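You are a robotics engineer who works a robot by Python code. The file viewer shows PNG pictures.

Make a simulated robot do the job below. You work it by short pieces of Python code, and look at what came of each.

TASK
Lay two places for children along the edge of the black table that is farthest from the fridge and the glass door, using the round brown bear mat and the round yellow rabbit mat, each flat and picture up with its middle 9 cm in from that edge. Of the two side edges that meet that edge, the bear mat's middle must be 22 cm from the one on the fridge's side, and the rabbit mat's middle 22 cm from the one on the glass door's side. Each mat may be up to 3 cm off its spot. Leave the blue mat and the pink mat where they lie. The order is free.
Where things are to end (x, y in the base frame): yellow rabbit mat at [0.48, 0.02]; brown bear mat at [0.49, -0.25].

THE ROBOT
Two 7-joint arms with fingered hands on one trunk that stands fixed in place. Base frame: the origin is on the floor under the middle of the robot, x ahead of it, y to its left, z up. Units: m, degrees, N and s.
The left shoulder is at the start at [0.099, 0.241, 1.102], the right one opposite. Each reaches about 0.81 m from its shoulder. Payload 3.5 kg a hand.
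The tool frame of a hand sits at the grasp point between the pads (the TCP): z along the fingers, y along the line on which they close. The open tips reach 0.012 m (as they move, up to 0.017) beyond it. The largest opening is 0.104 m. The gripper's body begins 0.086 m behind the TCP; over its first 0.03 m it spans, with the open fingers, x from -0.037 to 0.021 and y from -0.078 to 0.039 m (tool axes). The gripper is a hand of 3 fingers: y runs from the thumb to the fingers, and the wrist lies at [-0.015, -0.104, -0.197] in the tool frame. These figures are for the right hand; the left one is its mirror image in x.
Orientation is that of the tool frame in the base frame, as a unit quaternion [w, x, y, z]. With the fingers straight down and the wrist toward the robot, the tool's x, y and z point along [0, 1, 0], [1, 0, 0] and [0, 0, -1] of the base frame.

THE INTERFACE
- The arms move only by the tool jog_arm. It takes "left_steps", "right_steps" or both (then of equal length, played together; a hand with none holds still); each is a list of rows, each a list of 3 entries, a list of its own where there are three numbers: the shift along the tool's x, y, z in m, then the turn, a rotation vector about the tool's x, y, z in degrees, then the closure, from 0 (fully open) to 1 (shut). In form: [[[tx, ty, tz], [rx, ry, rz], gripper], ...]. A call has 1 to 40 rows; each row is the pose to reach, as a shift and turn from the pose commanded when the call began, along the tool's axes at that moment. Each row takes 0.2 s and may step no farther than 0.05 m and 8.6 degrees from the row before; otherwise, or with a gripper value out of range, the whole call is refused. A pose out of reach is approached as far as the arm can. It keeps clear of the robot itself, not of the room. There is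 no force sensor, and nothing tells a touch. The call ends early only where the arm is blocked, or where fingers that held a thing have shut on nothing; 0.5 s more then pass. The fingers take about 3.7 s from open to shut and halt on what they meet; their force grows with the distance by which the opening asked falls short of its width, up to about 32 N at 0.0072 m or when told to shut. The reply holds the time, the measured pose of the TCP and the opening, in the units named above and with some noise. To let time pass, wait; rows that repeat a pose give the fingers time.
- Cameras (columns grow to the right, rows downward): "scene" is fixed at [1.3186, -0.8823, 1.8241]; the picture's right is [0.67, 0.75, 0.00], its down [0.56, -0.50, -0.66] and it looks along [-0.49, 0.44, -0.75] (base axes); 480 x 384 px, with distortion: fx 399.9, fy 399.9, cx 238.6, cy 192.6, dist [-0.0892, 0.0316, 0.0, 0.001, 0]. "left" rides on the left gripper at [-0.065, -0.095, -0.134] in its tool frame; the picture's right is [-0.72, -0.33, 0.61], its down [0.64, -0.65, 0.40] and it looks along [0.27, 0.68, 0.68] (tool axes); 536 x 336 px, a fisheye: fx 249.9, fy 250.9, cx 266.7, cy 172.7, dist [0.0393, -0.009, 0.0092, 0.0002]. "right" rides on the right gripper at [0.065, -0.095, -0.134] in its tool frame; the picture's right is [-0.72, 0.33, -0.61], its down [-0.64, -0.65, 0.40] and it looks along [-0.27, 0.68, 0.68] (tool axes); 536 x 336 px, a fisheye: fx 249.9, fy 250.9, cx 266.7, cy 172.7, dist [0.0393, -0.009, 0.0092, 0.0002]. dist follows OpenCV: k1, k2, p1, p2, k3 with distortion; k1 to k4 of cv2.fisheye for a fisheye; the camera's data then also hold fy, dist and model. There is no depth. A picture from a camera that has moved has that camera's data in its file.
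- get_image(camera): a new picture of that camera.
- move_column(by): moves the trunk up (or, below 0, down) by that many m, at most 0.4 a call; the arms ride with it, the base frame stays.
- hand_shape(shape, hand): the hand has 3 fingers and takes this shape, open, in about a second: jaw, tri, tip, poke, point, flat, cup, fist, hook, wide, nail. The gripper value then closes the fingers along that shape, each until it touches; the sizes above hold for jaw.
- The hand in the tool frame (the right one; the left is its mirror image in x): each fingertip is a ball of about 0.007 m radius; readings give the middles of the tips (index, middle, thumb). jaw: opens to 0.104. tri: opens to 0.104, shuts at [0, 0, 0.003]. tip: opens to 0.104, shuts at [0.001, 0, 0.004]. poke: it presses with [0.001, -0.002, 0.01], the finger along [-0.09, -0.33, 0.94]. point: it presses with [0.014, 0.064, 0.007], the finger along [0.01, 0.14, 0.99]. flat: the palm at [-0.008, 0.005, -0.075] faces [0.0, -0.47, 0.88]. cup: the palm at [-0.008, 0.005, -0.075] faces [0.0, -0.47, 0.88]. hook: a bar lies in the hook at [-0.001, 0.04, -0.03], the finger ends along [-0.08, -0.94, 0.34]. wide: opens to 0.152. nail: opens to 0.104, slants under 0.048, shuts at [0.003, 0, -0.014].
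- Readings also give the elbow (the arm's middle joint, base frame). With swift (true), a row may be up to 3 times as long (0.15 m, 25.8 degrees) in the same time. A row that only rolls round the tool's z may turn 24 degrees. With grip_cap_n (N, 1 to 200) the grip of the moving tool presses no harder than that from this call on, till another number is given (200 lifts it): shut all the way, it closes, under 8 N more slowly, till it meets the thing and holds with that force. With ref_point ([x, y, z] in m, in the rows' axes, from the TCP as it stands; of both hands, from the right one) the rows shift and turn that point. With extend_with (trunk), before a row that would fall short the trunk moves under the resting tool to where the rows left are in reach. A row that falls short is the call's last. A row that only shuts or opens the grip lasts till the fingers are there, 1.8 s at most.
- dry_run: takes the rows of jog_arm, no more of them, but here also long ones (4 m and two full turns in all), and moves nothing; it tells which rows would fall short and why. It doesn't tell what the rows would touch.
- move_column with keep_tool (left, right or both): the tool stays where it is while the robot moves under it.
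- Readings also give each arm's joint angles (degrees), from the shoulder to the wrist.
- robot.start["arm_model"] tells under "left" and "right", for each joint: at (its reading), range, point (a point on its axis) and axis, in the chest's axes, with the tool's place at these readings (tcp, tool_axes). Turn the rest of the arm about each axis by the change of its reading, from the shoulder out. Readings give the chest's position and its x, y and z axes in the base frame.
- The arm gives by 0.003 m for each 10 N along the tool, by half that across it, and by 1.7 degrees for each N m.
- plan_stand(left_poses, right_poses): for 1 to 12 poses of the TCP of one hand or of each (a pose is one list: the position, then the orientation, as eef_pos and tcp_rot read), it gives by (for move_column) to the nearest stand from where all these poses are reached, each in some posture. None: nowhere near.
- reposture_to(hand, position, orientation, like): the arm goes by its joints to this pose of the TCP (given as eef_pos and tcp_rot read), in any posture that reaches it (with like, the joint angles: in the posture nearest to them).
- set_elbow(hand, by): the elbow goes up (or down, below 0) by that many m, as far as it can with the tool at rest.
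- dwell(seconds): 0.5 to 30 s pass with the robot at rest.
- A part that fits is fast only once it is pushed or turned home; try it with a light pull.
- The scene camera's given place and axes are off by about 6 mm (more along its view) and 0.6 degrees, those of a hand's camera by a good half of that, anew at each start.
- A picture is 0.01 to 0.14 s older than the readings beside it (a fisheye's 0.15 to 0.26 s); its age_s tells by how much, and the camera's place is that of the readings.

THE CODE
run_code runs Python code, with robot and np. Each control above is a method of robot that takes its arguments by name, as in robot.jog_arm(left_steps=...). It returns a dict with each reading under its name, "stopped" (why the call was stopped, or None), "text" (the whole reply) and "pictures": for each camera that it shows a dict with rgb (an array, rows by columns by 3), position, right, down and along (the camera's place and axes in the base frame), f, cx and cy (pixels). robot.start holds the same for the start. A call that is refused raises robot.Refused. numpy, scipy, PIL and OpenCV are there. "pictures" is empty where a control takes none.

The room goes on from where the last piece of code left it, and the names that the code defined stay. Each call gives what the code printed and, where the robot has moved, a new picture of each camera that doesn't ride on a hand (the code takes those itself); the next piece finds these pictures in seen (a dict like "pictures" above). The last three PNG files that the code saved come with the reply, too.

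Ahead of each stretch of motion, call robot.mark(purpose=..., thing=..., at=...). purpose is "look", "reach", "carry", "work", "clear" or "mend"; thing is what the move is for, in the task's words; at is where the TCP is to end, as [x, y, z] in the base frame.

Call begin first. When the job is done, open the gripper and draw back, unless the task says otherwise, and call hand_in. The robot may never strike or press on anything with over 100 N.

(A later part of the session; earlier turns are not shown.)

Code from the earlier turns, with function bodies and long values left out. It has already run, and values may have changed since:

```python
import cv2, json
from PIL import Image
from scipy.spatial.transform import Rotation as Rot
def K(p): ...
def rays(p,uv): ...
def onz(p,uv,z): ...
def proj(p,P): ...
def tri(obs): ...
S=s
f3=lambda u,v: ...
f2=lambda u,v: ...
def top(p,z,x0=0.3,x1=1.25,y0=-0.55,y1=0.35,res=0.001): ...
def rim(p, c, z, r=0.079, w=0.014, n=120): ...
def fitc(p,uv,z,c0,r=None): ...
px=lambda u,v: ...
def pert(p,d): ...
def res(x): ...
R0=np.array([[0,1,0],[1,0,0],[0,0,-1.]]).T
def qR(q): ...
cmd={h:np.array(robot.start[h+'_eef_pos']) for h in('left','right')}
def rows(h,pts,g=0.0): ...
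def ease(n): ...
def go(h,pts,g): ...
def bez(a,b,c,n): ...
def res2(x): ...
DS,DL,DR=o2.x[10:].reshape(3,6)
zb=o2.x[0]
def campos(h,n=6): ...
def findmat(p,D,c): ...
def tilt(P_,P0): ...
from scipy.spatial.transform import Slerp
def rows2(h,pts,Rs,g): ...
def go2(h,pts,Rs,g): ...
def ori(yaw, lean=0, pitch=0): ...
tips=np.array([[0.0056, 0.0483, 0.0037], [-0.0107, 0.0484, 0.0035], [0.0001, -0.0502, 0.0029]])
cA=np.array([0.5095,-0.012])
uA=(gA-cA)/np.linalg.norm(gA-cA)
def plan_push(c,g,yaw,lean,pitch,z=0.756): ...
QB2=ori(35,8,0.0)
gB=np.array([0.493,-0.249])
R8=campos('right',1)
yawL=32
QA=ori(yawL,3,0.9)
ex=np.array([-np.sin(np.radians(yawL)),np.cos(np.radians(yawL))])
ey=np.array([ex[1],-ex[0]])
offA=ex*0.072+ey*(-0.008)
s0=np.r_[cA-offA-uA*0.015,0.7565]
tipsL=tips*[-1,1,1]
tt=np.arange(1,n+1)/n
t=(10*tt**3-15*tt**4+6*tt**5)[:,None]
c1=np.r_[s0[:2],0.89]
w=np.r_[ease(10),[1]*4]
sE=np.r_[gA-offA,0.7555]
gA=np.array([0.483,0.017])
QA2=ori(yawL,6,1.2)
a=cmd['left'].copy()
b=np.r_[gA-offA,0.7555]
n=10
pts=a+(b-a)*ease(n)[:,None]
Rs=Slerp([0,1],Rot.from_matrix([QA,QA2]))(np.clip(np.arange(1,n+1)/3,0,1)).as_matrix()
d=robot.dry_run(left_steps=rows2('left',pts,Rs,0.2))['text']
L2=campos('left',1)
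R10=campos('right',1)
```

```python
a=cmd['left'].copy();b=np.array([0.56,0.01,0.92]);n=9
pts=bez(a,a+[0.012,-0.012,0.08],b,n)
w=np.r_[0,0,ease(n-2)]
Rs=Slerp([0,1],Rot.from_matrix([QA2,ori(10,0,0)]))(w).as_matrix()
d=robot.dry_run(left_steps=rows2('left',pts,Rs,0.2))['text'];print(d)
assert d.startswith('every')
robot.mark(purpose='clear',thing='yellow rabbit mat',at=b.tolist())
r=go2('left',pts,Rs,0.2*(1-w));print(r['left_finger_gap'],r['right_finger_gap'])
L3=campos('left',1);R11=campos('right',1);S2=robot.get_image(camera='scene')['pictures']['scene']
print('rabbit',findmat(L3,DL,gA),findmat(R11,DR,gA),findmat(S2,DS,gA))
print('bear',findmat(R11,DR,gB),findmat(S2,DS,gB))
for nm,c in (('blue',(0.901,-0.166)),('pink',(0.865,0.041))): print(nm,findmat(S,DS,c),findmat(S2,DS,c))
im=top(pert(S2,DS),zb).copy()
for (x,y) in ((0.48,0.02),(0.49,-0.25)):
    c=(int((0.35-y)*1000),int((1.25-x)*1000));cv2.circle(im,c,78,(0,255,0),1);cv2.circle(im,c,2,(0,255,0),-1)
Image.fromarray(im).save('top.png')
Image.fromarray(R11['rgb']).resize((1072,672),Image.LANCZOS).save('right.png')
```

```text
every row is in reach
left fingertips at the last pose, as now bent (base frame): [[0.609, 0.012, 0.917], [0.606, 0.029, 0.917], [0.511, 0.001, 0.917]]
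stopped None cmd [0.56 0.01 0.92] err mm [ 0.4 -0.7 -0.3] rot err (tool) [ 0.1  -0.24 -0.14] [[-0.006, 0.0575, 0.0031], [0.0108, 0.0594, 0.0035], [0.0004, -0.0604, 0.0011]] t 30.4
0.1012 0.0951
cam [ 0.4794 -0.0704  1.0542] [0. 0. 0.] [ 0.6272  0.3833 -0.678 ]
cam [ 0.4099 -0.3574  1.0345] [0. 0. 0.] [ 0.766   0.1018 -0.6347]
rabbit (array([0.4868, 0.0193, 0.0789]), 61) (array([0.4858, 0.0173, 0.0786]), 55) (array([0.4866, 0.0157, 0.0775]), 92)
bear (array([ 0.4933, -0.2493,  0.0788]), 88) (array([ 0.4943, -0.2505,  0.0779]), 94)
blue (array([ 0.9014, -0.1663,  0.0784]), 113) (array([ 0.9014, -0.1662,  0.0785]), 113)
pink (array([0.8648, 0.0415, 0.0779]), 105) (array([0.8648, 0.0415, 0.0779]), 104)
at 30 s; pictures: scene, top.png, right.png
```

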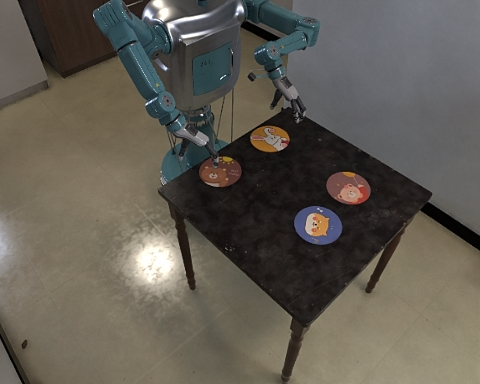

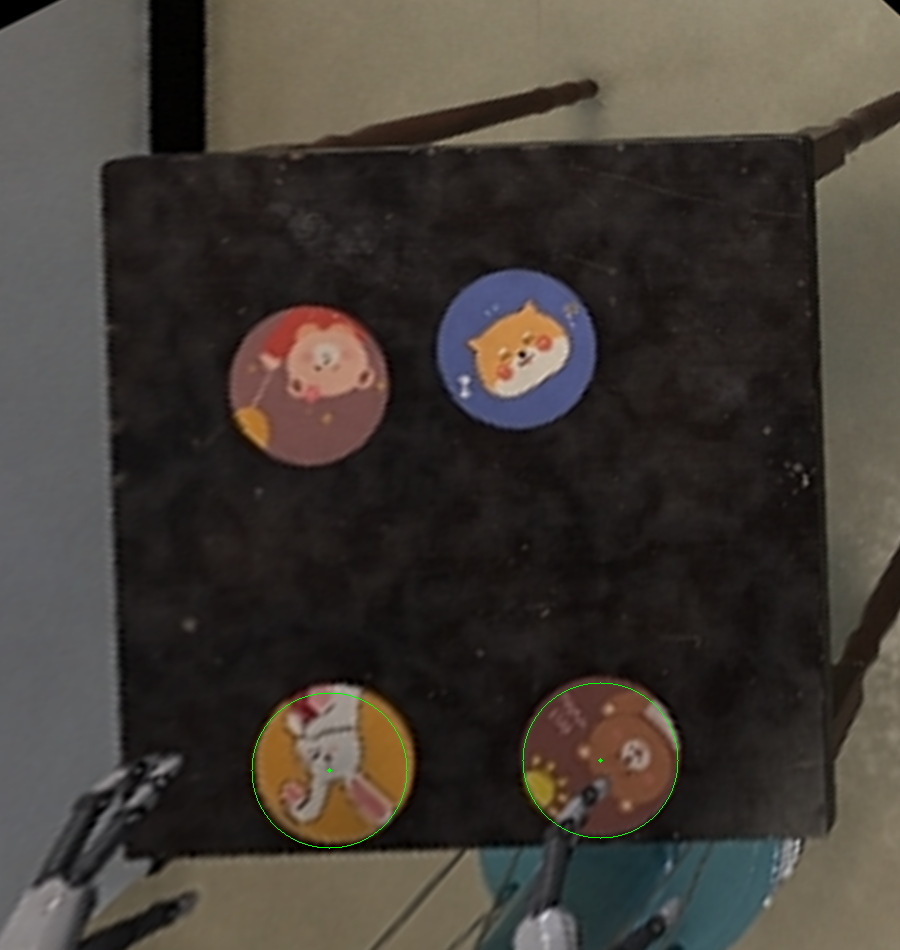

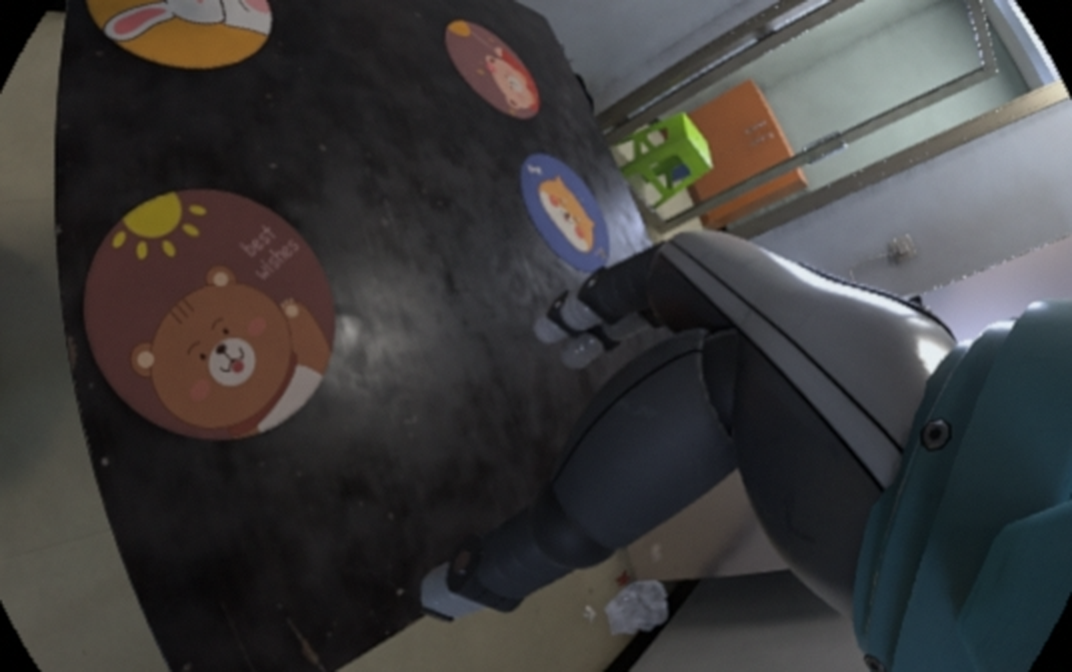

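Request:
hand_in()

```text
Handed in.
```

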